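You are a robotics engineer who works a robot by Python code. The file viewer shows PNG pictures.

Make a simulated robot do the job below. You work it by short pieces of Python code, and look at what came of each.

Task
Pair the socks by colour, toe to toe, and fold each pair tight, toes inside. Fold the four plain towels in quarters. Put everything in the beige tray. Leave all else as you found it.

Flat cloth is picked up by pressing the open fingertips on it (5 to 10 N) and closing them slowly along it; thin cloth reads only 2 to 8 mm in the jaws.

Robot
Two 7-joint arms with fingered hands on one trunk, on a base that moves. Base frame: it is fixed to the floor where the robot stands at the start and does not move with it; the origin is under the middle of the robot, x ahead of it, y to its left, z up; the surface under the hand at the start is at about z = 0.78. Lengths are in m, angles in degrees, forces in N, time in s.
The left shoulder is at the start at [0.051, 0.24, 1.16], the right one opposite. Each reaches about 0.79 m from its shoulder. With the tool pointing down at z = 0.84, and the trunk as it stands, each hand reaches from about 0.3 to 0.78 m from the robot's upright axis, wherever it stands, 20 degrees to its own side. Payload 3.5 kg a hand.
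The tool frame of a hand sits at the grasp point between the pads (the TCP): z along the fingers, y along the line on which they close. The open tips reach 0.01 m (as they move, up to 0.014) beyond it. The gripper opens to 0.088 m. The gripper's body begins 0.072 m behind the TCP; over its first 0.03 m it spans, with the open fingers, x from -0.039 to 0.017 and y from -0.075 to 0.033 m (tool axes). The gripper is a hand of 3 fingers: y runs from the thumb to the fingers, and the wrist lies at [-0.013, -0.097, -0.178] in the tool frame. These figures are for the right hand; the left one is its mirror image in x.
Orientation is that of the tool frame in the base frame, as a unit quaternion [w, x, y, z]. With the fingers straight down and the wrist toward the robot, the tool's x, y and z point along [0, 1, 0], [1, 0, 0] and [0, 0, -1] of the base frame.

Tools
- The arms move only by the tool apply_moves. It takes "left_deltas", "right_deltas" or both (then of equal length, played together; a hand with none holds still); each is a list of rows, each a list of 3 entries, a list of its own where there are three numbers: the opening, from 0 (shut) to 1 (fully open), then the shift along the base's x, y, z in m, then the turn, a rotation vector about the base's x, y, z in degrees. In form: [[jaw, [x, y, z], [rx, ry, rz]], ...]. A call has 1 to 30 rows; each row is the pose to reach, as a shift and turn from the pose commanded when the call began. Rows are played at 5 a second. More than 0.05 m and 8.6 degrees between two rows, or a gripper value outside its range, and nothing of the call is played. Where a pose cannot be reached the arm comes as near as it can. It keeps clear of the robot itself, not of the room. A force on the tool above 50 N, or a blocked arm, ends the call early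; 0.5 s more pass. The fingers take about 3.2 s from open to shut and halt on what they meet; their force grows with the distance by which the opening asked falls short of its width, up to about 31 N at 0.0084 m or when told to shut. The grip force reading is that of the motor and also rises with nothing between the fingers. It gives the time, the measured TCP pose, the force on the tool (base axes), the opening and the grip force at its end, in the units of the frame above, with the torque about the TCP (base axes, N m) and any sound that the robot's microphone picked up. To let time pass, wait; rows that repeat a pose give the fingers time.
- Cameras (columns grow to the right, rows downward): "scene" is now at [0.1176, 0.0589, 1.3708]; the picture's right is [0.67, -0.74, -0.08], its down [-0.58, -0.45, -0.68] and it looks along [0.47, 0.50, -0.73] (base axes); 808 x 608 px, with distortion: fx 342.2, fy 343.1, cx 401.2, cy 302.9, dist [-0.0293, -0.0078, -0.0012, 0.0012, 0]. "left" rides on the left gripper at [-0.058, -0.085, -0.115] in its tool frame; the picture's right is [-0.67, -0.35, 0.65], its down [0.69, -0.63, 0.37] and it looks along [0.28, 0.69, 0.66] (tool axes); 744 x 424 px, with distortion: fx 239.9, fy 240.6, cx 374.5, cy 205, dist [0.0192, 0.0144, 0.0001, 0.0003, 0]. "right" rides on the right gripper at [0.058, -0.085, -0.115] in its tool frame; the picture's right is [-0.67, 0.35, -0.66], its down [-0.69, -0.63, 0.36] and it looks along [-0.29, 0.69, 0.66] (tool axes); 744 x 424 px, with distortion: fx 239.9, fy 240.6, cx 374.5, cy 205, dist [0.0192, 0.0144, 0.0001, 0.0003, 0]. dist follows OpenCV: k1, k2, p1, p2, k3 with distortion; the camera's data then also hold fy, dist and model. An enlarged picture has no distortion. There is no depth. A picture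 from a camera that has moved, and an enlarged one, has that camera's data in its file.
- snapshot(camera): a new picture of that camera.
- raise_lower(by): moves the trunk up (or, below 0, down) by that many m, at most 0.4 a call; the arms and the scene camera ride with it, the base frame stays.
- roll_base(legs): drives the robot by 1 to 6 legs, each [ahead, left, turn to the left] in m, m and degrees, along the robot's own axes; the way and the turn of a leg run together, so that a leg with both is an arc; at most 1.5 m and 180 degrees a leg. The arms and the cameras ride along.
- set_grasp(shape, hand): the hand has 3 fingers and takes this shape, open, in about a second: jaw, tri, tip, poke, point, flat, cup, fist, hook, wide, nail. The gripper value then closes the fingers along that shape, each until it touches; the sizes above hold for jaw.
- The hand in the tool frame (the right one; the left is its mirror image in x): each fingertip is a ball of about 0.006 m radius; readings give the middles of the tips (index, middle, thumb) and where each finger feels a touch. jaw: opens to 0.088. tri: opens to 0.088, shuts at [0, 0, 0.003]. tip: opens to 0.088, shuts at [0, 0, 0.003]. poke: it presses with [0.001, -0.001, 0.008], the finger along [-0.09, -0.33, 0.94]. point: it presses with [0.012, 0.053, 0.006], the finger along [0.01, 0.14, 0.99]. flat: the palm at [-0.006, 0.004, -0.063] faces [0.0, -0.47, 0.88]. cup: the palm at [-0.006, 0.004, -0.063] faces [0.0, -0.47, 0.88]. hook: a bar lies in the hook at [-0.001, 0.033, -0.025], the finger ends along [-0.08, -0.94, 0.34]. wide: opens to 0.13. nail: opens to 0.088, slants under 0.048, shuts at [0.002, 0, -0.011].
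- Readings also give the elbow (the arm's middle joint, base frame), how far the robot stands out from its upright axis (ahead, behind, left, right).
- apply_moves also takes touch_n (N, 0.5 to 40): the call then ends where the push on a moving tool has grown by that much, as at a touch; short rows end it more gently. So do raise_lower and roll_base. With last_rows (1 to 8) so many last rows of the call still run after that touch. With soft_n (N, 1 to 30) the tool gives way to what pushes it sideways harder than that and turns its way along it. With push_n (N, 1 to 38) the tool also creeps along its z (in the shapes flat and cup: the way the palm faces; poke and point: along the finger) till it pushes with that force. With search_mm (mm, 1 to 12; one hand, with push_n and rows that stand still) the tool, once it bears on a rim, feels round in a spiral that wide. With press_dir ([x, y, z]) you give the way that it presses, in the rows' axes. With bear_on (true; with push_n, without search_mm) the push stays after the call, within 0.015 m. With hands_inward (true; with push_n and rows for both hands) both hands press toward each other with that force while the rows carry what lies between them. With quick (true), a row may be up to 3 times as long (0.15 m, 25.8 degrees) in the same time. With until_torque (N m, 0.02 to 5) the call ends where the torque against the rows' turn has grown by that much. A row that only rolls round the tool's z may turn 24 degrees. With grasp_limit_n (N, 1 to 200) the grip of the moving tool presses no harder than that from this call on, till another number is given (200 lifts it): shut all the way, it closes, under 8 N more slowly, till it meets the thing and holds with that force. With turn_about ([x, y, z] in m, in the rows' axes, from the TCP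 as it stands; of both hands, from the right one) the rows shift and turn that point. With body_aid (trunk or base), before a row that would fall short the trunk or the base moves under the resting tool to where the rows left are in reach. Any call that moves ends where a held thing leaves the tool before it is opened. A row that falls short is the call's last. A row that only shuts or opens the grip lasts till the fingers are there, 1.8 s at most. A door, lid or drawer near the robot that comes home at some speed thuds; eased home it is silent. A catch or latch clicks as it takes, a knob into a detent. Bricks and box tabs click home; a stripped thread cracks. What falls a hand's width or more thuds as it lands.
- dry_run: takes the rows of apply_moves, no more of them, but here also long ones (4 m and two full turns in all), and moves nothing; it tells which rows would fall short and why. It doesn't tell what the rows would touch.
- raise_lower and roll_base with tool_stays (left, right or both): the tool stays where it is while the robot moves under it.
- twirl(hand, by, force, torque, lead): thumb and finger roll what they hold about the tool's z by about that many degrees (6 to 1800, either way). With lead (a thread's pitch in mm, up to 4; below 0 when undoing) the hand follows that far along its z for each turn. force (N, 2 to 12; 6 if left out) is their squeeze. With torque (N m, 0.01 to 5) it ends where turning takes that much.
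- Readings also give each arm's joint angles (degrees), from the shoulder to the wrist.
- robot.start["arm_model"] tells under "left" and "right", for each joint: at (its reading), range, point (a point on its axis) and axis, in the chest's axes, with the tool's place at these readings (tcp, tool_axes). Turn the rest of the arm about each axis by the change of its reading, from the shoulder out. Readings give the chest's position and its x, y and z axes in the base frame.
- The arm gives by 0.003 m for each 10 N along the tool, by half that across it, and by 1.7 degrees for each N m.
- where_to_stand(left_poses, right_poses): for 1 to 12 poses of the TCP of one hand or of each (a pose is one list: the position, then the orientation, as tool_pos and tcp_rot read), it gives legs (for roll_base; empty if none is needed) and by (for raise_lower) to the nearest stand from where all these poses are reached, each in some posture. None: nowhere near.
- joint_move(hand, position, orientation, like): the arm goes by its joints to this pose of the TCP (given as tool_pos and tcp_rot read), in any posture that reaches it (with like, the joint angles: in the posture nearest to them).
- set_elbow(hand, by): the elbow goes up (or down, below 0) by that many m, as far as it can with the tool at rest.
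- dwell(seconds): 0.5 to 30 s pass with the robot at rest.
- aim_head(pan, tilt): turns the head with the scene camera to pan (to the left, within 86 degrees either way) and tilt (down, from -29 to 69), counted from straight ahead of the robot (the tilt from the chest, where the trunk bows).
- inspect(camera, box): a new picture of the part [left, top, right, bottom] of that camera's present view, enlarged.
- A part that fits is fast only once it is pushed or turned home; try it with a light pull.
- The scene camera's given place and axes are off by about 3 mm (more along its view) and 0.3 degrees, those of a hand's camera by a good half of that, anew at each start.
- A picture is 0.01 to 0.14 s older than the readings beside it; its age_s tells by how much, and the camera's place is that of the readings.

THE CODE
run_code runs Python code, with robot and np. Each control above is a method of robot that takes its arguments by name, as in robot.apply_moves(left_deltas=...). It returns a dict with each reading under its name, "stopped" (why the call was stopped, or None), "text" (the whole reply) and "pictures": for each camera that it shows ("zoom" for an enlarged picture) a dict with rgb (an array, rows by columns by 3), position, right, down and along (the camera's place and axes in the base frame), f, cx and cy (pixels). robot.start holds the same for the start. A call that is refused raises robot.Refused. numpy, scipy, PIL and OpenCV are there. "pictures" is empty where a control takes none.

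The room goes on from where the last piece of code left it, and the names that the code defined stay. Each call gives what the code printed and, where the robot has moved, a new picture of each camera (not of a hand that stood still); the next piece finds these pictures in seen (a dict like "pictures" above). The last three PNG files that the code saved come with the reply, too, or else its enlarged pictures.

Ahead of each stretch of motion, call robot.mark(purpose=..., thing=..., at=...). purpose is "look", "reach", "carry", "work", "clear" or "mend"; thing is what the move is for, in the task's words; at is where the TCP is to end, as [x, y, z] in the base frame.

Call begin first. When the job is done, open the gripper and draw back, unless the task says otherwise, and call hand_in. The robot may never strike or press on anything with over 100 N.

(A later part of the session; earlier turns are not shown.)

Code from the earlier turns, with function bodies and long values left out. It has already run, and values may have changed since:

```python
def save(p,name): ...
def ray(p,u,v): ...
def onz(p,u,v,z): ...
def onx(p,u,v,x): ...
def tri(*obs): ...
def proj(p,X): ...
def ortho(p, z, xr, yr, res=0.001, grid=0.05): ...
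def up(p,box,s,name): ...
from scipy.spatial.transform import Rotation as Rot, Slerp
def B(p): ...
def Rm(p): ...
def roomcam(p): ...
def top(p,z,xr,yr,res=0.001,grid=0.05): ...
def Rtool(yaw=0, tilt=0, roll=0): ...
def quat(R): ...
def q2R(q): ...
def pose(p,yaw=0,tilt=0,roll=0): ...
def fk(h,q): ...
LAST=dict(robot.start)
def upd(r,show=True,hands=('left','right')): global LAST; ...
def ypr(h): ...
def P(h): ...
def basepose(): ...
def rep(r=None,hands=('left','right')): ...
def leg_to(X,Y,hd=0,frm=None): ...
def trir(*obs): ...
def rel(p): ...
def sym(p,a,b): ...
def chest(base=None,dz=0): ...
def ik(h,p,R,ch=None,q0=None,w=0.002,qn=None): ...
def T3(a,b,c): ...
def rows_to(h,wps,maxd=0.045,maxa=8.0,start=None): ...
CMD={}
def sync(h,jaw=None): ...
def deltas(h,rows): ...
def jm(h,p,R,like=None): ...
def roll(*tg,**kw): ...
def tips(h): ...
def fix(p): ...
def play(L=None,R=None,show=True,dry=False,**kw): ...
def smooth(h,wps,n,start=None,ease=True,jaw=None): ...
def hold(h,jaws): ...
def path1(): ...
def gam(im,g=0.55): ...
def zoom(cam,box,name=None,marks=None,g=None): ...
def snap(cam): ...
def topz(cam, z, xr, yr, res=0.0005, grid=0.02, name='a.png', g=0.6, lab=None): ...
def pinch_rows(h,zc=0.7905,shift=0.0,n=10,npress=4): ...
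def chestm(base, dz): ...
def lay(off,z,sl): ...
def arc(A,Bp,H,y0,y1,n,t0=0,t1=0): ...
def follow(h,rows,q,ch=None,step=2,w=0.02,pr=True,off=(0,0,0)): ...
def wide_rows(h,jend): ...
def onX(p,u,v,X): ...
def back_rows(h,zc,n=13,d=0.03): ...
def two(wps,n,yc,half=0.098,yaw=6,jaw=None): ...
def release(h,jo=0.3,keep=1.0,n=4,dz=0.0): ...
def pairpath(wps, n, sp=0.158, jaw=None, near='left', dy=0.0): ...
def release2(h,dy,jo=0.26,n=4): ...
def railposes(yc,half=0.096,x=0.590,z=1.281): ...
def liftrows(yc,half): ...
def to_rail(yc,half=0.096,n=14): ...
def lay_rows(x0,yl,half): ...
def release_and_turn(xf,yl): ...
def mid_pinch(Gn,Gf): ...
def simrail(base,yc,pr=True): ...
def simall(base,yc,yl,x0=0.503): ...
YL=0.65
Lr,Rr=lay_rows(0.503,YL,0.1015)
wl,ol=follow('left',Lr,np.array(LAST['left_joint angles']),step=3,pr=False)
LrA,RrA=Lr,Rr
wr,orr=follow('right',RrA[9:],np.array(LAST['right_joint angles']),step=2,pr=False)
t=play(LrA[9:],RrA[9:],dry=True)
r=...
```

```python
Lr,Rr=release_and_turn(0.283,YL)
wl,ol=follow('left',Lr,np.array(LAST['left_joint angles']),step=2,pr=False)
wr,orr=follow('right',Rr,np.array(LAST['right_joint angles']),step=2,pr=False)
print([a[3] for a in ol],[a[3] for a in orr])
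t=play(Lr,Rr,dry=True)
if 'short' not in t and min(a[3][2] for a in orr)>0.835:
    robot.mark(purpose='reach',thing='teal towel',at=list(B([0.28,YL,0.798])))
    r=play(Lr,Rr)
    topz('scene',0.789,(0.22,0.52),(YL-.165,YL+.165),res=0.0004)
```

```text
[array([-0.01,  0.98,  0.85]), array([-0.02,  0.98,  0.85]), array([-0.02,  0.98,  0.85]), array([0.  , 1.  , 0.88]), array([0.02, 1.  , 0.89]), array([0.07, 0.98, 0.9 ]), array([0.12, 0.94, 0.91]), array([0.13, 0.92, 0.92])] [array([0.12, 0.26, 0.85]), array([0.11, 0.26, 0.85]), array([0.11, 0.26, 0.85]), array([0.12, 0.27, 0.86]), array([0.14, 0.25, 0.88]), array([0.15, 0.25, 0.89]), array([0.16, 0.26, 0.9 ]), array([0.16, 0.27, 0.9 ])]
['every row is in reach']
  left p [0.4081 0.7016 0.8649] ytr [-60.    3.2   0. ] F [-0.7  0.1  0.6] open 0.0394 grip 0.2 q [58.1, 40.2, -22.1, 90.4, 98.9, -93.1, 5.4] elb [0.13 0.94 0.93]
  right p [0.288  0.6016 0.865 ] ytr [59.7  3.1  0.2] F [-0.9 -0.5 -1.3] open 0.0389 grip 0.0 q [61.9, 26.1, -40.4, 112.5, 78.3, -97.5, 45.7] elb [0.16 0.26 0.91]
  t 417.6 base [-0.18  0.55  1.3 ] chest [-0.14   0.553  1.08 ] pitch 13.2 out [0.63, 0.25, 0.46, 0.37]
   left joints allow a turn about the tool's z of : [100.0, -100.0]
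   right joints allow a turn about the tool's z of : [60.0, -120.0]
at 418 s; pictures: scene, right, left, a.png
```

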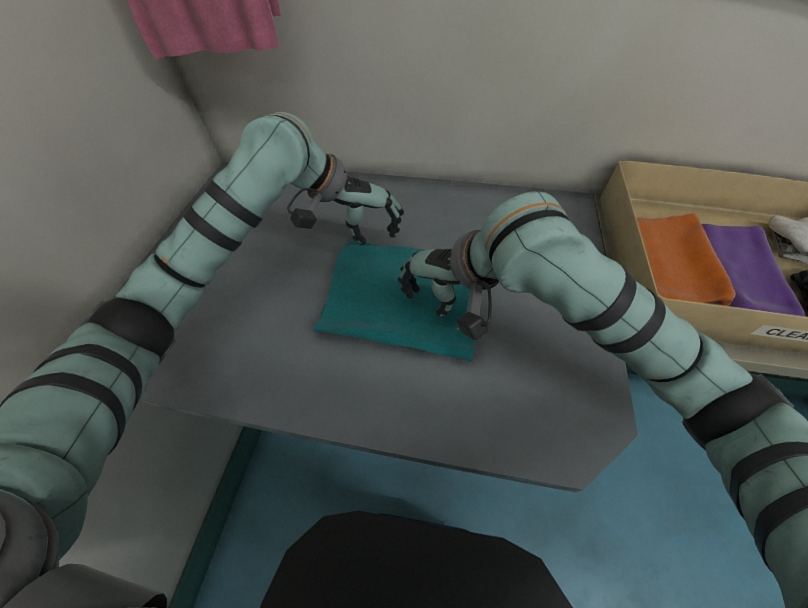

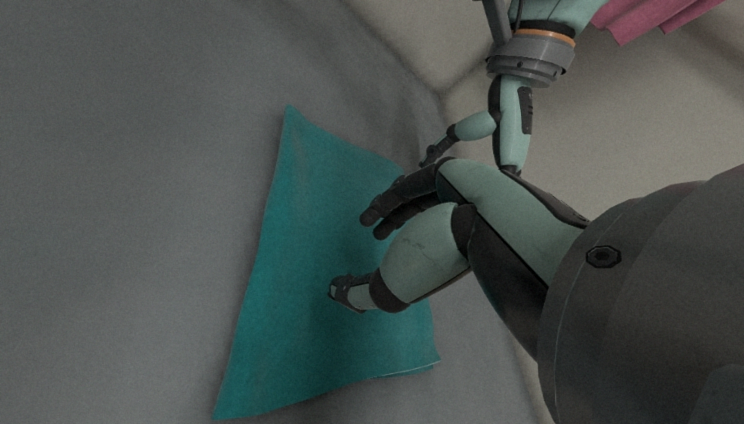

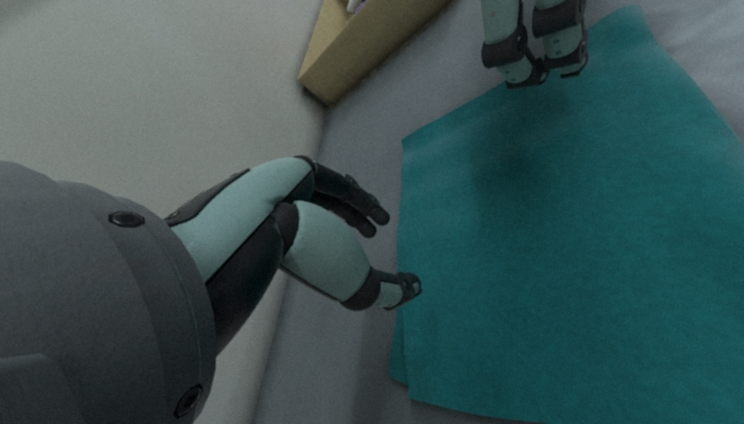

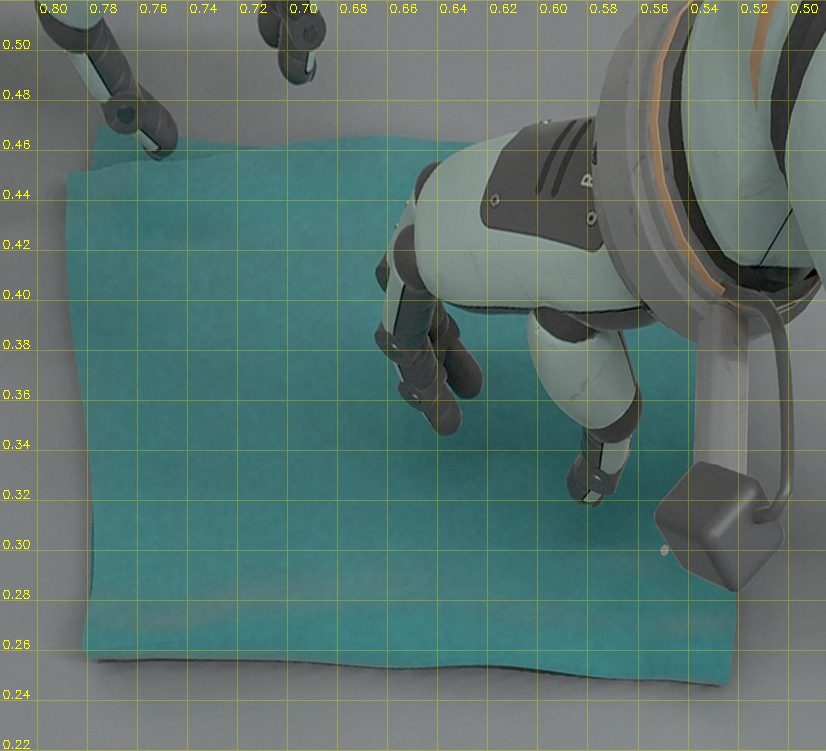

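```python
Gn=(0.278,0.655);Gf=(0.436,0.657)
robot.mark(purpose='reach',thing='teal towel',at=list(B([Gn[0],Gn[1],0.795])))
r=mid_pinch(Gn,Gf)
z=zoom('left',(250,130,600,380),'a.png',g=0.7)
z=zoom('right',(150,130,500,380),'b.png',g=0.7)
```

```text
['every row is in reach']
  left p [0.4361 0.658  0.7944] ytr [-89.9   0.4  -0.3] F [-2.3  1.4  7.3] open 0.0058 grip 24.8 q [69.2, 25.3, -26.0, 55.0, 108.8, -101.8, -34.1] elb [0.18 0.85 0.95]
  right p [0.2775 0.6566 0.7937] ytr [89.9 -0.  -0.1] F [-0.5 -0.5  6.3] open 0.0081 grip 25.4 q [63.0, 16.0, -45.1, 91.0, 88.2, -88.8, 4.4] elb [0.16 0.31 0.9 ]
  t 423.8 base [-0.18  0.55  1.3 ] chest [-0.141  0.553  1.08 ] pitch 13.1 out [0.69, 0.25, 0.37, 0.32]
   left_mean force : [-1.85, 0.5, 7.64]
   right_mean force : [0.19, -0.31, 8.19]
   left joints allow a turn about the tool's z of : [20.0, -100.0]
   right joints allow a turn about the tool's z of : [100.0, -90.0]
at 424 s; pictures: scene, right, left, a.png, b.png
```

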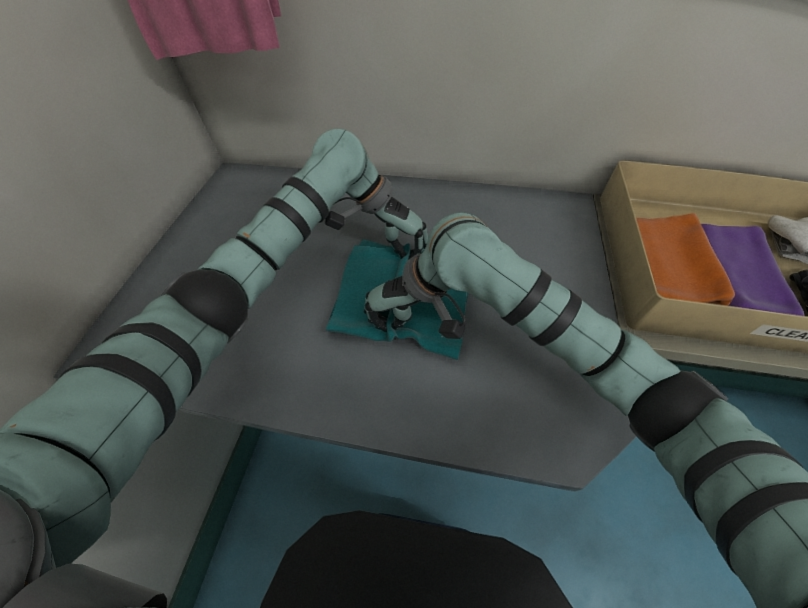

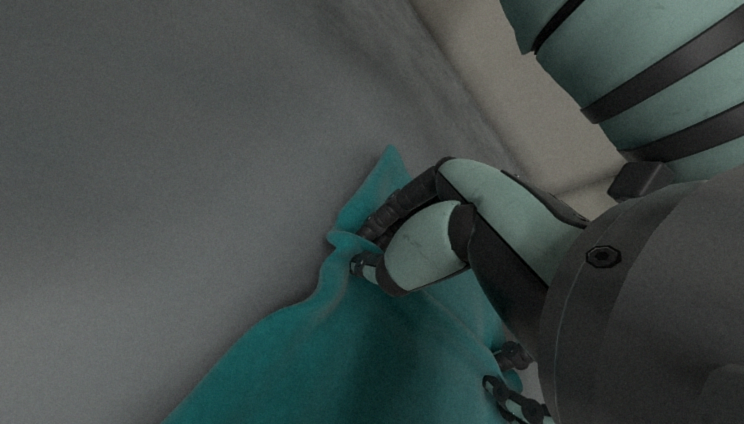

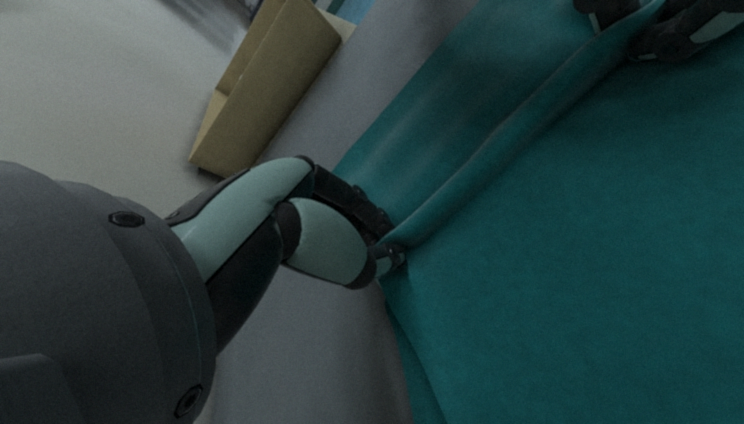

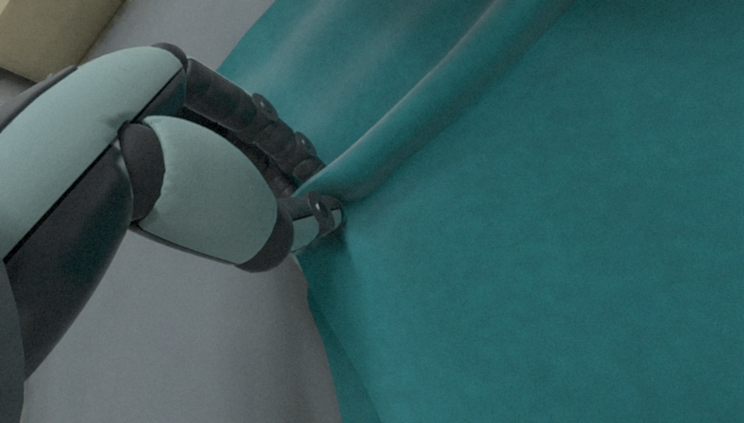

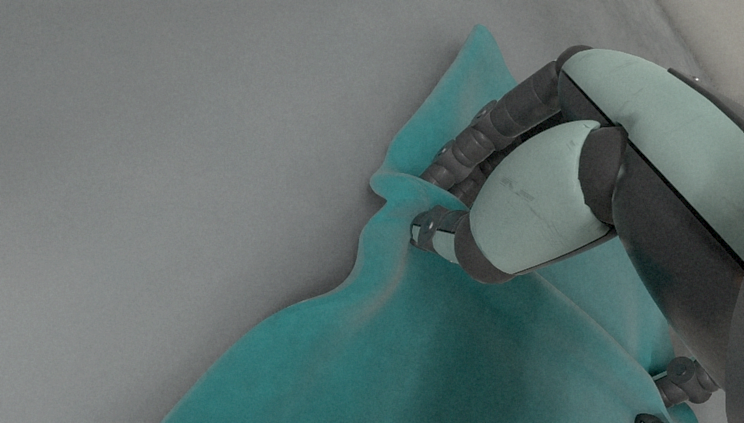

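```python
robot.mark(purpose='work',thing='teal towel',at=list(B([0.272,0.656,0.975])))
Lr,Rr=pairpath([(0.278,0.656,0.86,0,0),(0.276,0.656,0.93,0,0),(0.272,0.656,0.975,18,22)],9,sp=0.158,near='right')
t=play(Lr,Rr,dry=True)
if 'short' not in t:
    r=play(Lr,Rr)
    z=zoom('left',(300,0,744,424),'a.png',g=0.7)
    z=zoom('right',(130,150,570,424),'b.png',g=0.7)
```

```text
['every row is in reach']
  left p [0.4309 0.6567 0.972 ] ytr [-90.  -18.2   0.1] F [-1.3 -2.  -2.1] open 0.0046 grip 24.7 q [92.9, 31.3, -38.7, 58.7, 126.1, -126.5, -2.8] elb [0.21 0.84 1.07]
  right p [0.2731 0.6559 0.9721] ytr [89.9 21.8  0.1] F [ 0.8  0.1 -1. ] open 0.0029 grip 25.0 q [68.1, 21.1, -29.4, 104.8, 101.4, -86.5, 10.4] elb [0.18 0.29 0.93]
  t 426.2 base [-0.18  0.55  1.3 ] chest [-0.139  0.553  1.079] pitch 13.3 out [0.68, 0.25, 0.36, 0.33]
   left joints allow a turn about the tool's z of : [20.0, -110.0]
   right joints allow a turn about the tool's z of : [110.0, -90.0]
at 428 s; pictures: scene, right, left, a.png, b.png
```

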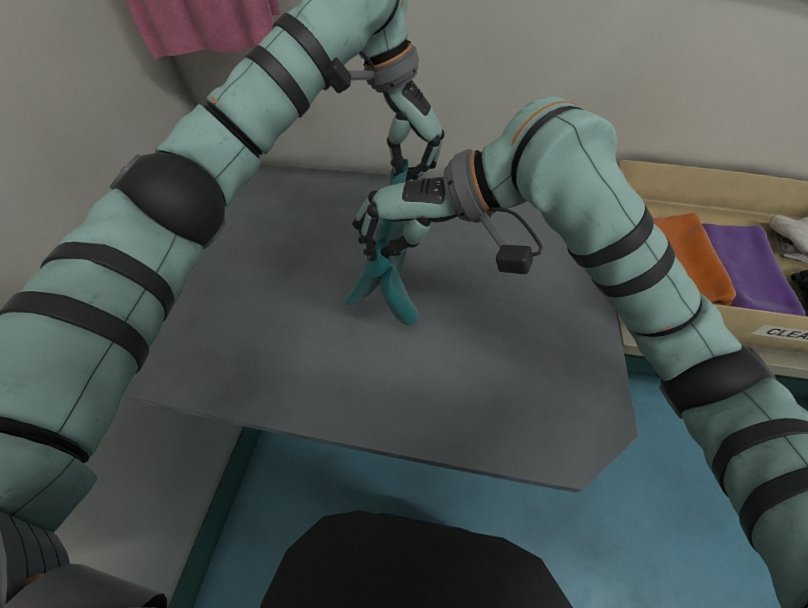

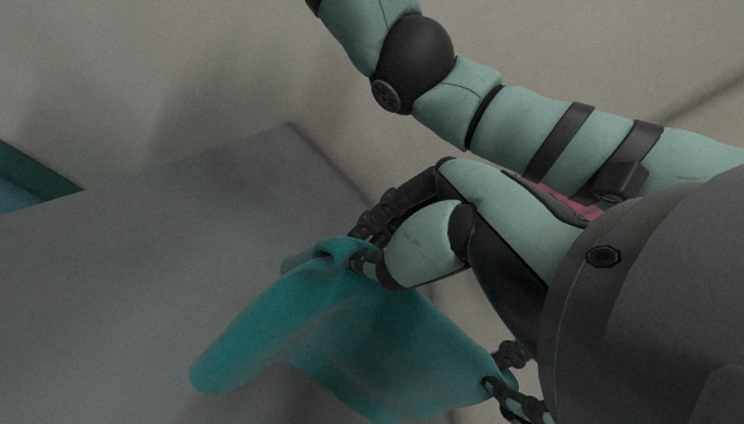

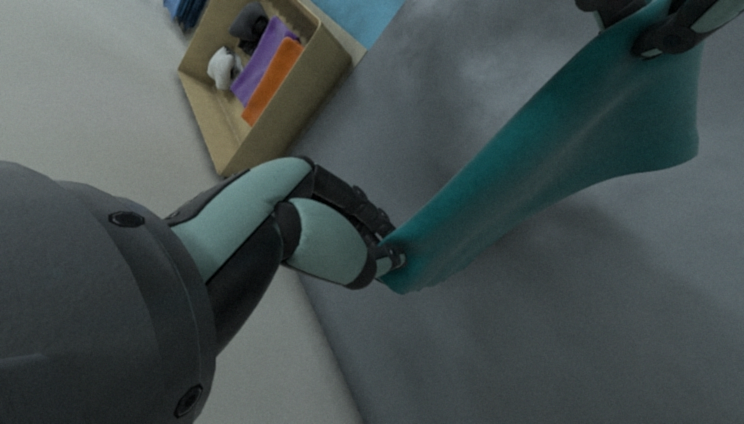

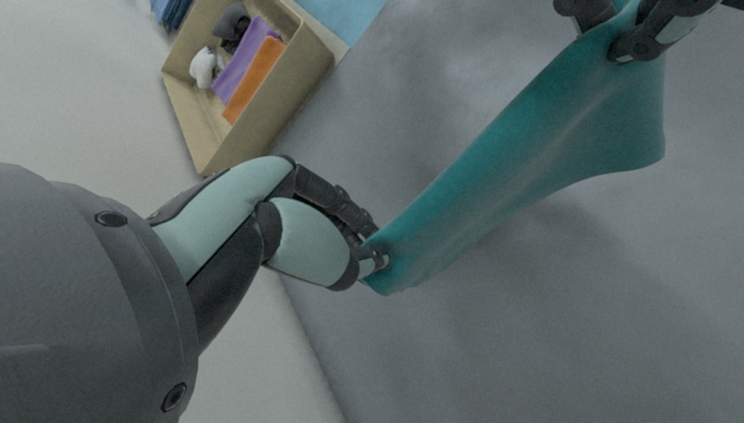

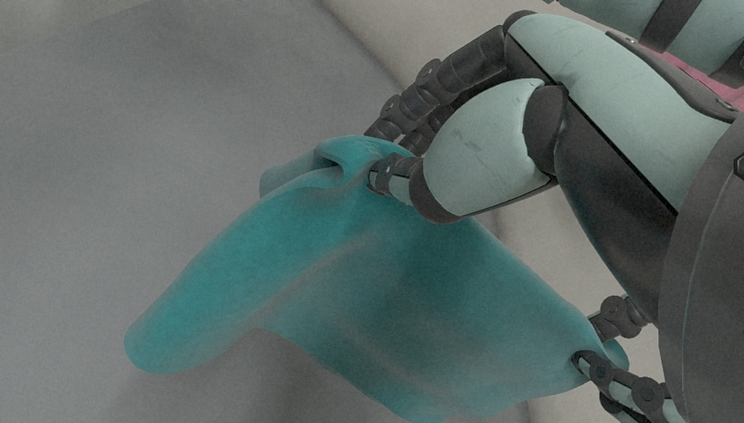

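```python
robot.mark(purpose='carry',thing='teal towel',at=list(B([0.42,0.358,0.972])))
r=roll((-0.178,0.368,0),tool_stays='both')
print(Rm(LAST['right_elbow']),Rm(LAST['left_elbow']))
```

```text
left p [0.4311 0.6593 0.9715] ytr [-90.  -18.1   0.3] F [-0.4 -2.3  0.7] open 0.0046 grip 24.8 q [83.8, 52.8, -34.2, 61.9, 137.2, -134.1, -13.8] elb [0.18 0.76 1.07]
  right p [0.2729 0.6586 0.9715] ytr [90.  21.7  0.2] F [ 0.4 -1.1 -0.9] open 0.0029 grip 25.2 q [85.1, -5.8, -35.4, 69.6, 86.4, -73.6, 1.3] elb [0.17 0.26 0.98]
  t 432.2 base [-0.181  0.369 -0.4  ] chest [-0.139  0.373  1.079] pitch 13.3 out [0.68, 0.25, 0.47, 0.31]
[0.1742163  0.26226262 0.985     ] [0.17921907 0.76098195 1.07      ]
at 433 s; pictures: scene
```

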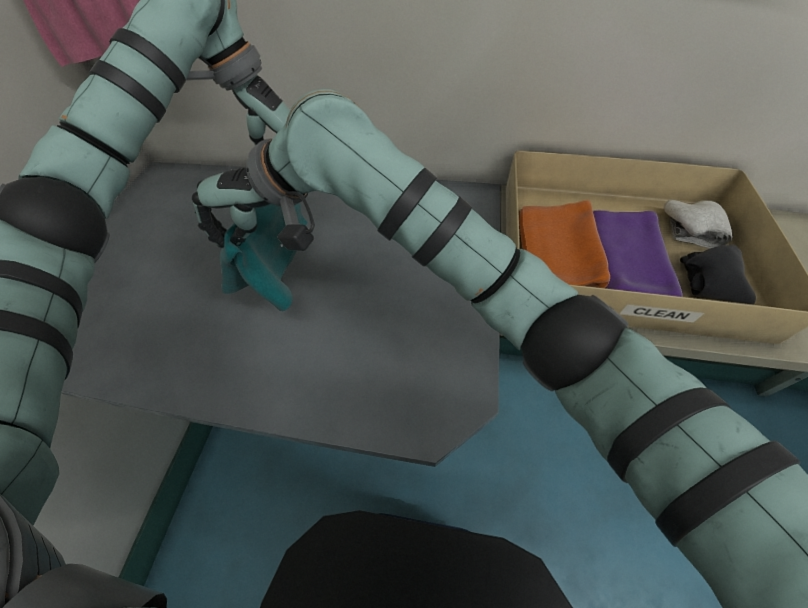

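```python
r=roll((-0.16,0.078,0),(-0.033,0.078,0))
r=robot.aim_head(pan=0,tilt=42);upd(r,False)
```

```text
left p [0.5749 0.3778 0.972 ] ytr [-89.6 -18.1   0.3] F [-1.2 -0.5  0.3] open 0.0046 grip 25.0 q [83.8, 52.9, -34.2, 62.1, 137.3, -134.1, -13.7] elb [0.32 0.48 1.07]
  right p [0.4171 0.3758 0.9718] ytr [90.3 21.7  0.2] F [ 0.4 -0.8 -1. ] open 0.0029 grip 25.2 q [85.1, -5.7, -35.4, 69.8, 86.4, -73.6, 1.4] elb [ 0.32 -0.02  0.98]
  t 438.2 base [-0.038  0.087 -0.1  ] chest [0.008 0.088 1.079] pitch 13.3 out [0.68, 0.26, 0.47, 0.31]
at 440 s; pictures: scene, right, left
```

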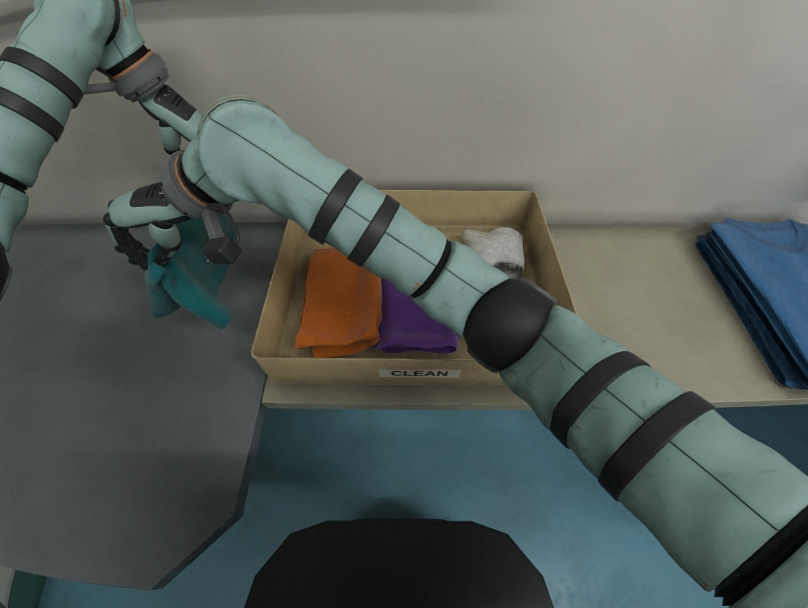

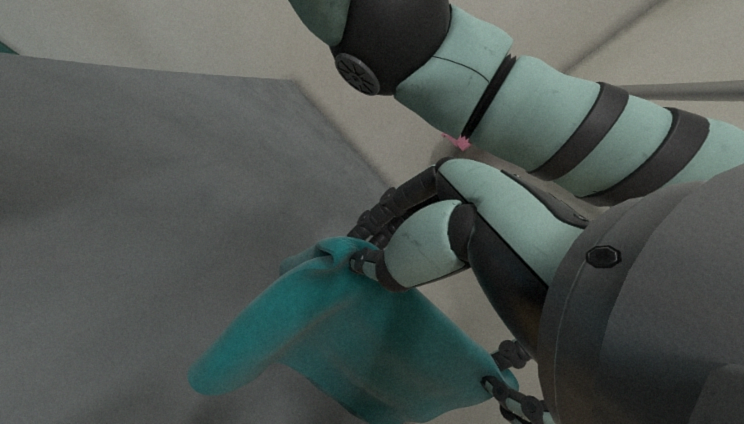

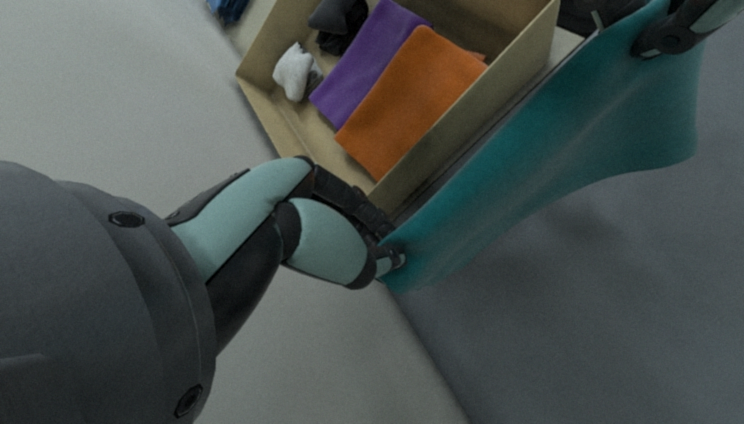

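```python
robot.mark(purpose='carry',thing='teal towel',at=list(B([0.422,0.02,0.83])))
Lr,Rr=pairpath([(0.418,0.348,0.937,18,22),(0.419,0.288,0.915,18,22),(0.421,0.225,0.895,16,19),(0.422,0.16,0.880,14,16),(0.422,0.09,0.866,12,13),(0.422,0.045,0.850,10,10)],18,sp=0.158,near='right')
wl,ol=follow('left',Lr,np.array(LAST['left_joint angles']),step=3,pr=False)
wr,orr=follow('right',Rr,np.array(LAST['right_joint angles']),step=3,pr=False)
print([a[3] for a in ol],[a[3] for a in orr])
t=play(Lr,Rr,dry=True)
if 'short' not in t and min(a[3][2] for a in orr+ol)>0.93:
    r=play(Lr,Rr)
    z=zoom('scene',(250,190,540,390),'a.png',g=0.7)
```

```text
[array([0.33, 0.48, 1.06]), array([0.33, 0.46, 1.03]), array([0.35, 0.42, 1.02]), array([0.35, 0.38, 1.01]), array([0.36, 0.34, 1.01]), array([0.36, 0.29, 1.01]), array([0.36, 0.27, 1.01])] [array([ 0.32, -0.03,  0.97]), array([ 0.32, -0.07,  0.93]), array([ 0.32, -0.13,  0.91]), array([ 0.31, -0.18,  0.9 ]), array([ 0.3 , -0.23,  0.9 ]), array([ 0.28, -0.27,  0.9 ]), array([ 0.27, -0.29,  0.9 ])]
['every row is in reach']
at 441 s; pictures: scene
```

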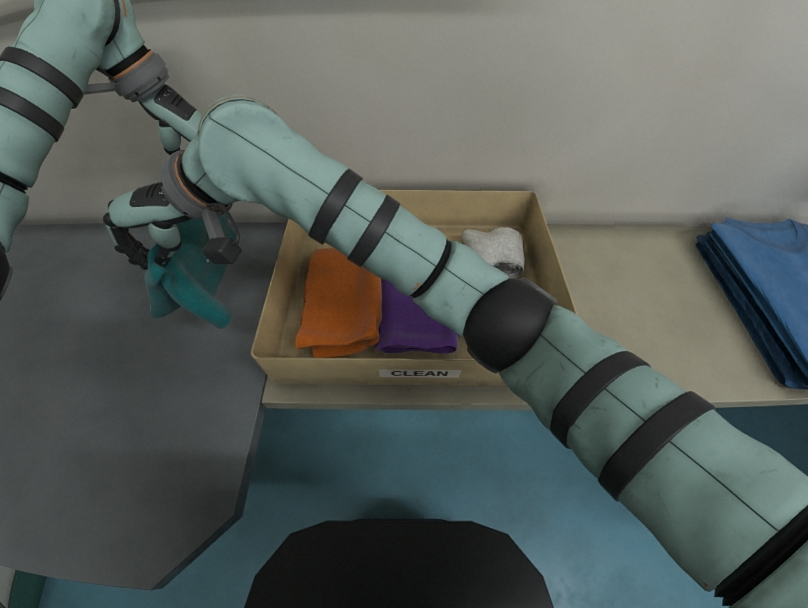

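```python
r=robot.set_elbow(hand='right',by=0.05);upd(r,True,('right',))
wr,orr=follow('right',Rr,np.array(LAST['right_joint angles']),step=3,pr=False)
print([a[3] for a in orr])
t=play(Lr,Rr,dry=True)
if 'short' not in t and min(a[3][2] for a in orr)>0.945:
    r=play(Lr,Rr)
    z=zoom('scene',(250,190,540,390),'a.png',g=0.7)
```

```text
right p [0.4171 0.3759 0.9715] ytr [90.2 21.7  0.1] F [ 0.3 -0.9 -1.4] open 0.0029 grip 24.3 q [94.3, 4.0, -52.8, 70.1, 97.9, -56.8, 0.6] elb [ 0.35 -0.05  1.03]
  t 441.6 base [-0.038  0.087 -0.1  ] chest [0.007 0.088 1.08 ] pitch 13.2 out [0.67, 0.26, 0.47, 0.31]
[array([ 0.35, -0.05,  1.02]), array([ 0.35, -0.11,  0.99]), array([ 0.35, -0.16,  0.97]), array([ 0.34, -0.22,  0.97]), array([ 0.32, -0.27,  0.97]), array([ 0.3 , -0.31,  0.98]), array([ 0.29, -0.33,  0.98])]
['every row is in reach']
  left p [0.5792 0.0443 0.8503] ytr [-90.  -10.2  -0.1] F [0.  0.8 0.4] open 0.0046 grip 25.3 q [87.5, 11.5, -38.8, 44.0, 103.1, -99.2, -19.2] elb [0.35 0.27 1.01]
  right p [0.4219 0.0431 0.85  ] ytr [89.8 10.1 -0.1] F [ 1.  -0.3  0.1] open 0.0023 grip 24.8 q [64.6, 53.4, -51.0, 111.2, 111.7, -64.0, -12.6] elb [ 0.29 -0.33  0.98]
  t 446.8 base [-0.038  0.087 -0.1  ] chest [0.007 0.085 1.08 ] pitch 13.2 out [0.68, 0.26, 0.3, 0.49]
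   left joints allow a turn about the tool's z of : [10.0, -100.0]
   right joints allow a turn about the tool's z of : [110.0, -120.0]
at 447 s; pictures: scene, right, left, a.png
```

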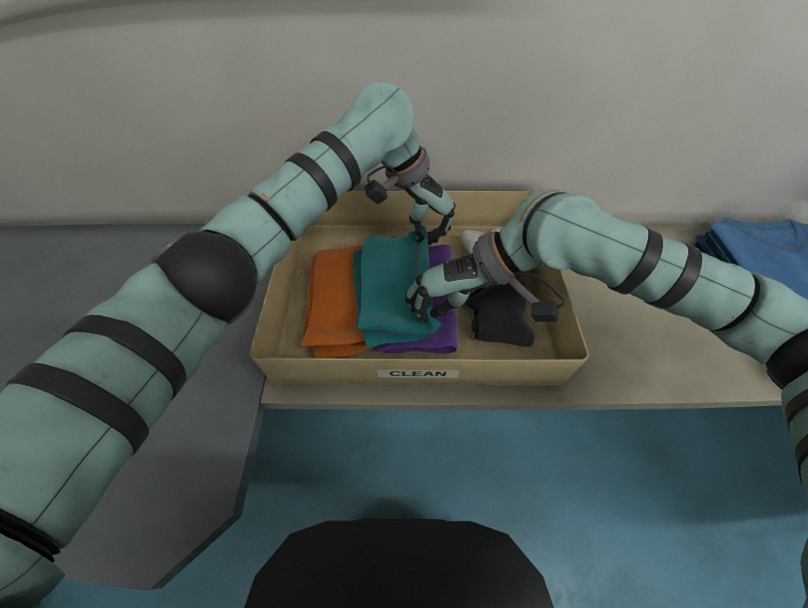

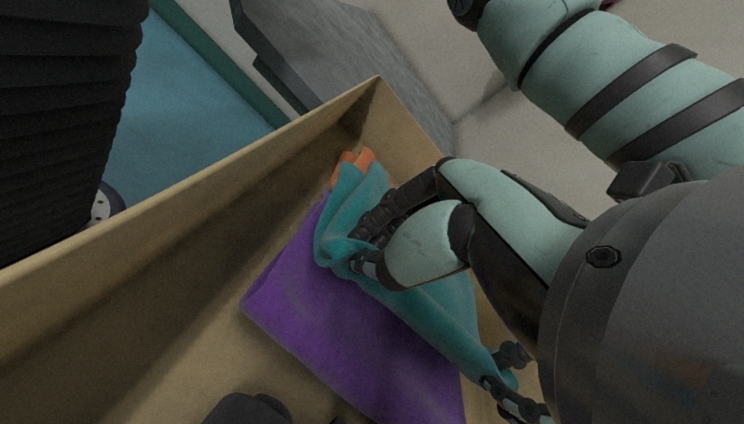

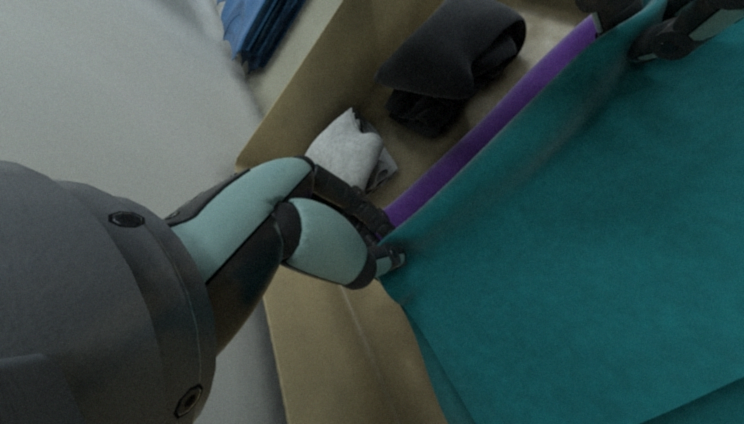

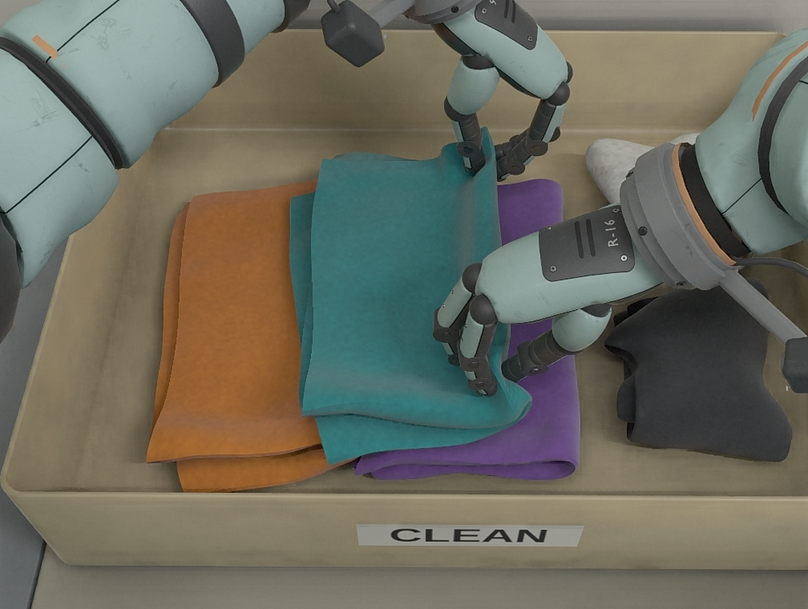

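```python
Lr,Rr=pairpath([(0.42,0.018,0.834,10,9)],4,sp=0.158,near='right')
r=play(Lr,Rr,show=False)
robot.mark(purpose='clear',thing='teal towel',at=list(B([0.42,0.008,0.885])))
Lr=release2('left',-0.010,jo=0.24);Rr=release2('right',-0.010,jo=0.24)
Lr+=smooth('left',[(Lr[-1][1]+[0,-0.001,0.05],None)],4,start=(Lr[-1][1],Lr[-1][2],0.24))
Rr+=smooth('right',[(Rr[-1][1]+[0,-0.001,0.05],None)],4,start=(Rr[-1][1],Rr[-1][2],0.24))
r=play(Lr,Rr)
z=zoom('scene',(250,190,540,390),'a.png',g=0.7)
```

```text
left p [0.5772 0.0061 0.8841] ytr [-90.  -10.3  -0. ] F [0.8 0.4 0.5] open 0.0191 grip 0.1 q [94.8, 6.0, -37.0, 35.2, 102.9, -99.9, -18.9] elb [0.35 0.23 1.04]
  right p [0.4198 0.0065 0.8845] ytr [89.6  9.3 -0. ] F [-0.1 -0.9 -1.2] open 0.0226 grip 0.0 q [65.6, 60.7, -47.6, 114.1, 120.1, -67.3, -13.5] elb [ 0.27 -0.36  1.01]
  t 452.1 base [-0.038  0.087 -0.1  ] chest [0.007 0.085 1.08 ] pitch 13.2 out [0.68, 0.26, 0.31, 0.51]
   left joints allow a turn about the tool's z of : [0.0, -100.0]
   right joints allow a turn about the tool's z of : [120.0, -80.0]
at 452 s; pictures: scene, right, left, a.png
```

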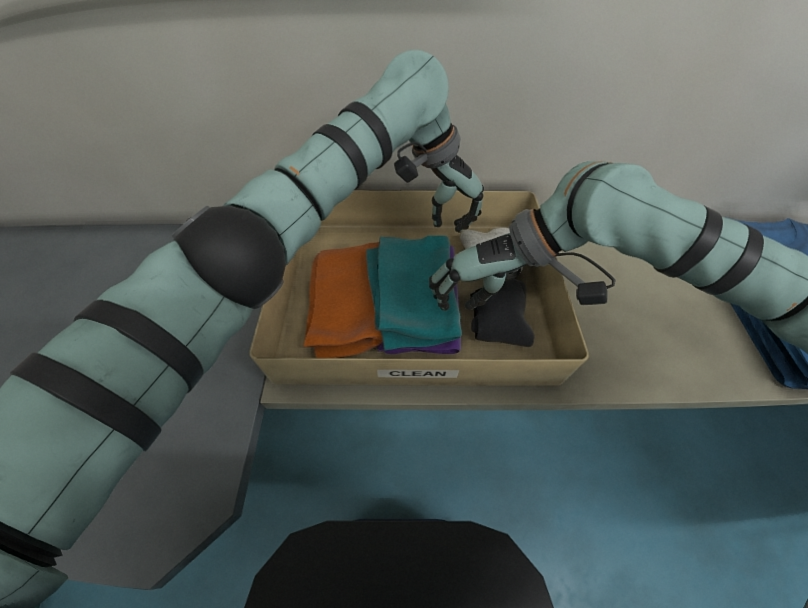

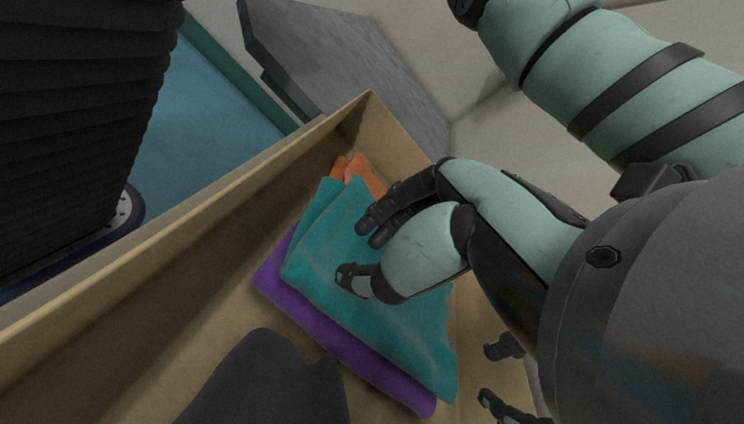

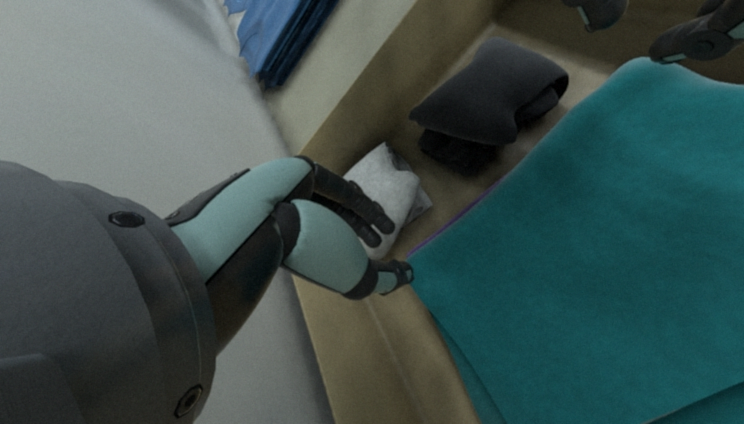

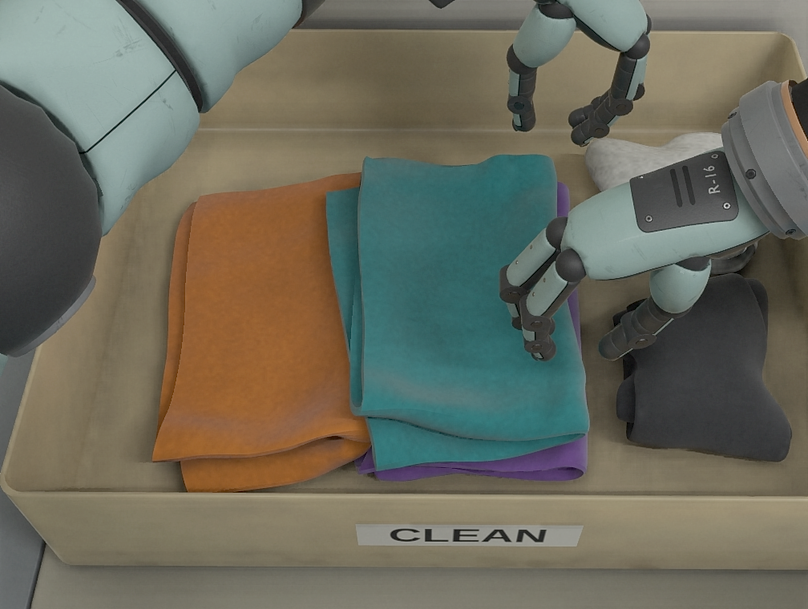

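```python
def simseq(segs,base0,q=None,pr=True):
    q=q or {'left':np.array(LAST['left_joint angles']),'right':np.array(LAST['right_joint angles'])}
    for n,base,LR in segs:
        ch=chest(base);s=n
        for h,x in zip(('left','right'),LR):
            w,o=follow(h,x,q[h],ch,step=2,pr=False);q[h]=o[-1][0]
            pts=np.array([fk(h,a[0])[2]@ch[1].T+ch[0] for a in o])
            s+=f'\n   {h} err {w} {max(a[2] for a in o)} elbYmax {pts[:,3,1].max():.3f} wrYmax {pts[:,5,1].max():.3f} elbZmin {pts[:,3,2].min():.3f} elb {pts[-1,3].round(2)} q {q[h].round(0)}'
        if pr: print(s)
    return q
def ride(b0,b1):
    Rz=Rot.from_euler('z',b1[2]-b0[2],degrees=True).as_matrix()
    for h in ['left','right']:
        p,R,j=CMD[h];CMD[h]=(Rz@(p-np.array([b0[0],b0[1],0]))+np.array([b1[0],b1[1],0]),Rz@R,j)
def outrows():
    pl,pr=CMD['left'][0],CMD['right'][0];b=basepose()
    Lr=smooth('left',[(pl+[-0.005,0.015,0.055],Rtool(-80,-3)),([b[0]+0.57,b[1]+0.06,1.04],Rtool(-38,24)),([b[0]+0.58,b[1]+0.13,1.13],Rtool(-12,56))],17,jaw=0.48)
    Rr=smooth('right',[(pr+[0.005,-0.02,0.055],Rtool(80,9)),([b[0]+0.54,b[1]-0.13,1.04],Rtool(38,26)),([b[0]+0.58,b[1]-0.10,1.13],Rtool(10,56))],17,jaw=0.48)
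    return Lr,Rr
def to_rail2(yc,yl,yr,half=0.096,n=10):
    PL,PR=railposes(yc,half);RL_=Rtool(yl,90);RR_=Rtool(yr,90)
    Lr=smooth('left',[(PL-RL_[:,2]*0.05,RL_)],n,jaw=0.48);Rr=smooth('right',[(PR-RR_[:,2]*0.05,RR_)],n,jaw=0.48)
    Lr+=smooth('left',[(PL,RL_)],5,start=(Lr[-1][1],RL_,0.48));Rr+=smooth('right',[(PR,RR_)],5,start=(Rr[-1][1],RR_,0.48))
    return Lr,Rr
def two2(wps,n,half):
    # wps: (x,z,tilt,y,yawL,yawR)
    L=smooth('left',[([w[0],w[3]+half,w[1]],Rtool(w[4],w[2])) for w in wps],n)
    R=smooth('right',[([w[0],w[3]-half,w[1]],Rtool(w[5],w[2])) for w in wps],n)
    return L,R
def plan(base,yl,yr,yc=0.988):
    sv=dict(CMD);segs=[];b=basepose()
    def add(n,bs,LR):
        segs.append((n,bs,LR))
        for h,x in zip(('left','right'),LR): CMD[h]=(x[-1][1],x[-1][2],x[-1][0])
    add('out',b,outrows());ride(b,base)
    add('stand',base,(hold('left',[0.48]),hold('right',[0.48])))
    add('rail',base,to_rail2(yc,yl,yr))
    add('lift',base,two2([(0.52,1.345,79,yc-0.008,yl,yr),(0.49,1.405,66,yc-0.016,yl,yr),(0.465,1.44,56,yc-0.025,yl,yr)],12,0.1015))
    CMD.update(sv);print(base,yl,yr);simseq(segs,b)
plan((-0.178,0.68,15),6,12)
plan((-0.178,0.70,12),6,12)
plan((-0.178,0.64,20),8,14)
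```

```text
(-0.178, 0.68, 15) 6 12
out
   left err 0 0.0 elbYmax 0.459 wrYmax 0.275 elbZmin 0.930 elb [0.29 0.45 0.93] q [ 58.  37. -12. 131.  35. -89.  64.]
   right err 0 0.0 elbYmax -0.315 wrYmax -0.060 elbZmin 1.019 elb [ 0.32 -0.31  1.02] q [ 74.  51. -36. 130.  34. -95.  92.]
stand
   left err 0 0.0 elbYmax 1.115 wrYmax 0.958 elbZmin 0.930 elb [0.05 1.12 0.93] q [ 58.  37. -12. 131.  35. -89.  64.]
   right err 0 0.0 elbYmax 0.384 wrYmax 0.638 elbZmin 1.019 elb [0.27 0.38 1.02] q [ 74.  51. -36. 130.  34. -95.  92.]
rail
   left err 0 0.0 elbYmax 1.123 wrYmax 1.079 elbZmin 0.934 elb [0.15 1.02 1.07] q [ 94.  21.  10.  37. -25.  12.  31.]
   right err 0 0.0 elbYmax 0.612 wrYmax 0.843 elbZmin 1.022 elb [0.26 0.61 1.13] q [110.  17. -62.  40. -28. -59. 123.]
lift
   left err 0 0.0 elbYmax 1.102 wrYmax 1.078 elbZmin 1.063 elb [0.1  1.07 1.22] q [118.  44. -20.  51.  58. -67.  30.]
   right err 0 0.0 elbYmax 0.612 wrYmax 0.841 elbZmin 1.129 elb [0.2  0.61 1.26] q [133.  20. -37.  45.  37. -86.  69.]
(-0.178, 0.7, 12) 6 12
out
   left err 0 0.0 elbYmax 0.459 wrYmax 0.275 elbZmin 0.930 elb [0.29 0.45 0.93] q [ 58.  37. -12. 131.  35. -89.  64.]
   right err 0 0.0 elbYmax -0.315 wrYmax -0.060 elbZmin 1.019 elb [ 0.32 -0.31  1.02] q [ 74.  51. -36. 130.  34. -95.  92.]
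stand
   left err 0 0.0 elbYmax 1.123 wrYmax 0.961 elbZmin 0.930 elb [0.07 1.12 0.93] q [ 58.  37. -12. 131.  35. -89.  64.]
   right err 0 0.0 elbYmax 0.381 wrYmax 0.636 elbZmin 1.019 elb [0.25 0.38 1.02] q [ 74.  51. -36. 130.  34. -95.  92.]
rail
   left err 0 0.0 elbYmax 1.133 wrYmax 1.078 elbZmin 0.934 elb [0.16 1.03 1.05] q [ 88.  22.   9.  48. -28.   4.  39.]
   right err 0 0.0 elbYmax 0.618 wrYmax 0.842 elbZmin 1.022 elb [0.25 0.62 1.13] q [110.  16. -62.  39. -30. -57. 124.]
lift
   left err 0 0.0 elbYmax 1.118 wrYmax 1.078 elbZmin 1.042 elb [0.12 1.09 1.21] q [116.  45. -17.  58.  55. -73.  35.]
   right err 0 0.0 elbYmax 0.612 wrYmax 0.840 elbZmin 1.130 elb [0.2  0.61 1.26] q [133.  20. -38.  46.  40. -84.  68.]
(-0.178, 0.64, 20) 8 14
out
   left err 0 0.0 elbYmax 0.459 wrYmax 0.275 elbZmin 0.930 elb [0.29 0.45 0.93] q [ 58.  37. -12. 131.  35. -89.  64.]
   right err 0 0.0 elbYmax -0.315 wrYmax -0.060 elbZmin 1.019 elb [ 0.32 -0.31  1.02] q [ 74.  51. -36. 130.  34. -95.  92.]
stand
   left err 0 0.0 elbYmax 1.093 wrYmax 0.946 elbZmin 0.930 elb [0.01 1.09 0.93] q [ 58.  37. -12. 131.  35. -89.  64.]
   right err 0 0.0 elbYmax 0.384 wrYmax 0.633 elbZmin 1.019 elb [0.29 0.38 1.02] q [ 74.  51. -36. 130.  34. -95.  92.]
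rail
   left err 0.0125 1.4 elbYmax 1.097 wrYmax 1.069 elbZmin 0.935 elb [0.13 0.98 1.14] q [107.  20.  16.  11. -24.  26.  16.]
   right err 0 0.0 elbYmax 0.601 wrYmax 0.837 elbZmin 1.022 elb [0.27 0.6  1.13] q [109.  19. -61.  39. -29. -58. 123.]
lift
   left err 0.0035 0.4 elbYmax 1.060 wrYmax 1.069 elbZmin 1.097 elb [0.07 1.02 1.25] q [124.  39. -24.  35.  60. -57.  20.]
   right err 0 0.0 elbYmax 0.603 wrYmax 0.835 elbZmin 1.128 elb [0.21 0.6  1.26] q [133.  20. -37.  43.  35. -85.  68.]
at 452 s; pictures: none, as the robot has not moved
```

```python
def outrows():
    pl,pr=CMD['left'][0],CMD['right'][0];b=basepose()
    Lr=smooth('left',[(pl+[-0.005,0.010,0.055],Rtool(-80,-3)),([b[0]+0.59,b[1]+0.03,1.04],Rtool(-38,24)),([b[0]+0.61,b[1]+0.10,1.13],Rtool(-8,56))],17,jaw=0.48)
    Rr=smooth('right',[(pr+[0.005,-0.02,0.055],Rtool(80,9)),([b[0]+0.53,b[1]-0.15,1.04],Rtool(38,26)),([b[0]+0.58,b[1]-0.11,1.13],Rtool(8,56))],17,jaw=0.48)
    return Lr,Rr
plan((-0.168,0.64,14),6,12)
plan((-0.168,0.62,16),6,12)
plan((-0.168,0.65,12),6,12)
```

```text
(-0.168, 0.64, 14) 6 12
out
   left err 0 0.0 elbYmax 0.426 wrYmax 0.237 elbZmin 0.941 elb [0.31 0.42 0.94] q [ 64.  32. -20. 123.  27. -91.  68.]
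   right err 0 0.0 elbYmax -0.318 wrYmax -0.063 elbZmin 1.021 elb [ 0.31 -0.32  1.02] q [ 74.  52. -35. 130.  35. -97.  94.]
stand
   left err 0 0.0 elbYmax 1.046 wrYmax 0.877 elbZmin 0.941 elb [0.09 1.05 0.94] q [ 64.  32. -20. 123.  27. -91.  68.]
   right err 0 0.0 elbYmax 0.332 wrYmax 0.587 elbZmin 1.021 elb [0.27 0.33 1.02] q [ 74.  52. -35. 130.  35. -97.  94.]
rail
   left err 0 0.0 elbYmax 1.087 wrYmax 1.078 elbZmin 0.947 elb [0.16 1.01 1.07] q [ 92.  28.   5.  38. -24.  13.  38.]
   right err 0.004 0.6 elbYmax 0.643 wrYmax 0.839 elbZmin 1.023 elb [0.21 0.64 1.14] q [119.   1. -74.  11. -27. -51. 134.]
lift
   left err 0 0.0 elbYmax 1.099 wrYmax 1.078 elbZmin 1.064 elb [0.08 1.06 1.24] q [120.  55. -36.  51.  72. -60.  29.]
   right err 0 0.0 elbYmax 0.621 wrYmax 0.840 elbZmin 1.147 elb [0.16 0.61 1.28] q [142.  10. -43.  24.  38. -74.  67.]
(-0.168, 0.62, 16) 6 12
out
   left err 0 0.0 elbYmax 0.426 wrYmax 0.237 elbZmin 0.941 elb [0.31 0.42 0.94] q [ 64.  32. -20. 123.  27. -91.  68.]
   right err 0 0.0 elbYmax -0.318 wrYmax -0.063 elbZmin 1.021 elb [ 0.31 -0.32  1.02] q [ 74.  52. -35. 130.  35. -97.  94.]
stand
   left err 0 0.0 elbYmax 1.035 wrYmax 0.869 elbZmin 0.941 elb [0.08 1.03 0.94] q [ 64.  32. -20. 123.  27. -91.  68.]
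   right err 0 0.0 elbYmax 0.327 wrYmax 0.581 elbZmin 1.021 elb [0.28 0.33 1.02] q [ 74.  52. -35. 130.  35. -97.  94.]
rail
   left err 0.0001 0.0 elbYmax 1.073 wrYmax 1.078 elbZmin 0.947 elb [0.15 0.98 1.12] q [100.  28.   4.  21. -21.  24.  29.]
   right err 0.0078 1.2 elbYmax 0.633 wrYmax 0.839 elbZmin 1.023 elb [0.21 0.63 1.14] q [119.   2. -76.  11. -24. -52. 134.]
lift
   left err 0 0.0 elbYmax 1.080 wrYmax 1.077 elbZmin 1.090 elb [0.07 1.04 1.25] q [124.  54. -42.  44.  78. -54.  22.]
   right err 0.0012 0.3 elbYmax 0.636 wrYmax 0.839 elbZmin 1.147 elb [0.14 0.62 1.28] q [146.   6. -47.  11.  38. -66.  64.]
(-0.168, 0.65, 12) 6 12
out
   left err 0 0.0 elbYmax 0.426 wrYmax 0.237 elbZmin 0.941 elb [0.31 0.42 0.94] q [ 64.  32. -20. 123.  27. -91.  68.]
   right err 0 0.0 elbYmax -0.318 wrYmax -0.063 elbZmin 1.021 elb [ 0.31 -0.32  1.02] q [ 74.  52. -35. 130.  35. -97.  94.]
stand
   left err 0 0.0 elbYmax 1.047 wrYmax 0.874 elbZmin 0.941 elb [0.11 1.05 0.94] q [ 64.  32. -20. 123.  27. -91.  68.]
   right err 0 0.0 elbYmax 0.327 wrYmax 0.583 elbZmin 1.021 elb [0.26 0.33 1.02] q [ 74.  52. -35. 130.  35. -97.  94.]
rail
   left err 0 0.0 elbYmax 1.093 wrYmax 1.078 elbZmin 0.947 elb [0.16 1.02 1.05] q [ 88.  30.   4.  45. -25.   8.  43.]
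   right err 0.0057 0.9 elbYmax 0.644 wrYmax 0.840 elbZmin 1.023 elb [0.21 0.64 1.14] q [119.   0. -75.  11. -26. -50. 135.]
lift
   left err 0 0.0 elbYmax 1.109 wrYmax 1.078 elbZmin 1.052 elb [0.09 1.07 1.23] q [118.  57. -33.  55.  69. -64.  32.]
   right err 0 0.0 elbYmax 0.630 wrYmax 0.840 elbZmin 1.148 elb [0.16 0.61 1.28] q [143.  10. -45.  23.  40. -72.  66.]
at 452 s; pictures: none, as the robot has not moved
```

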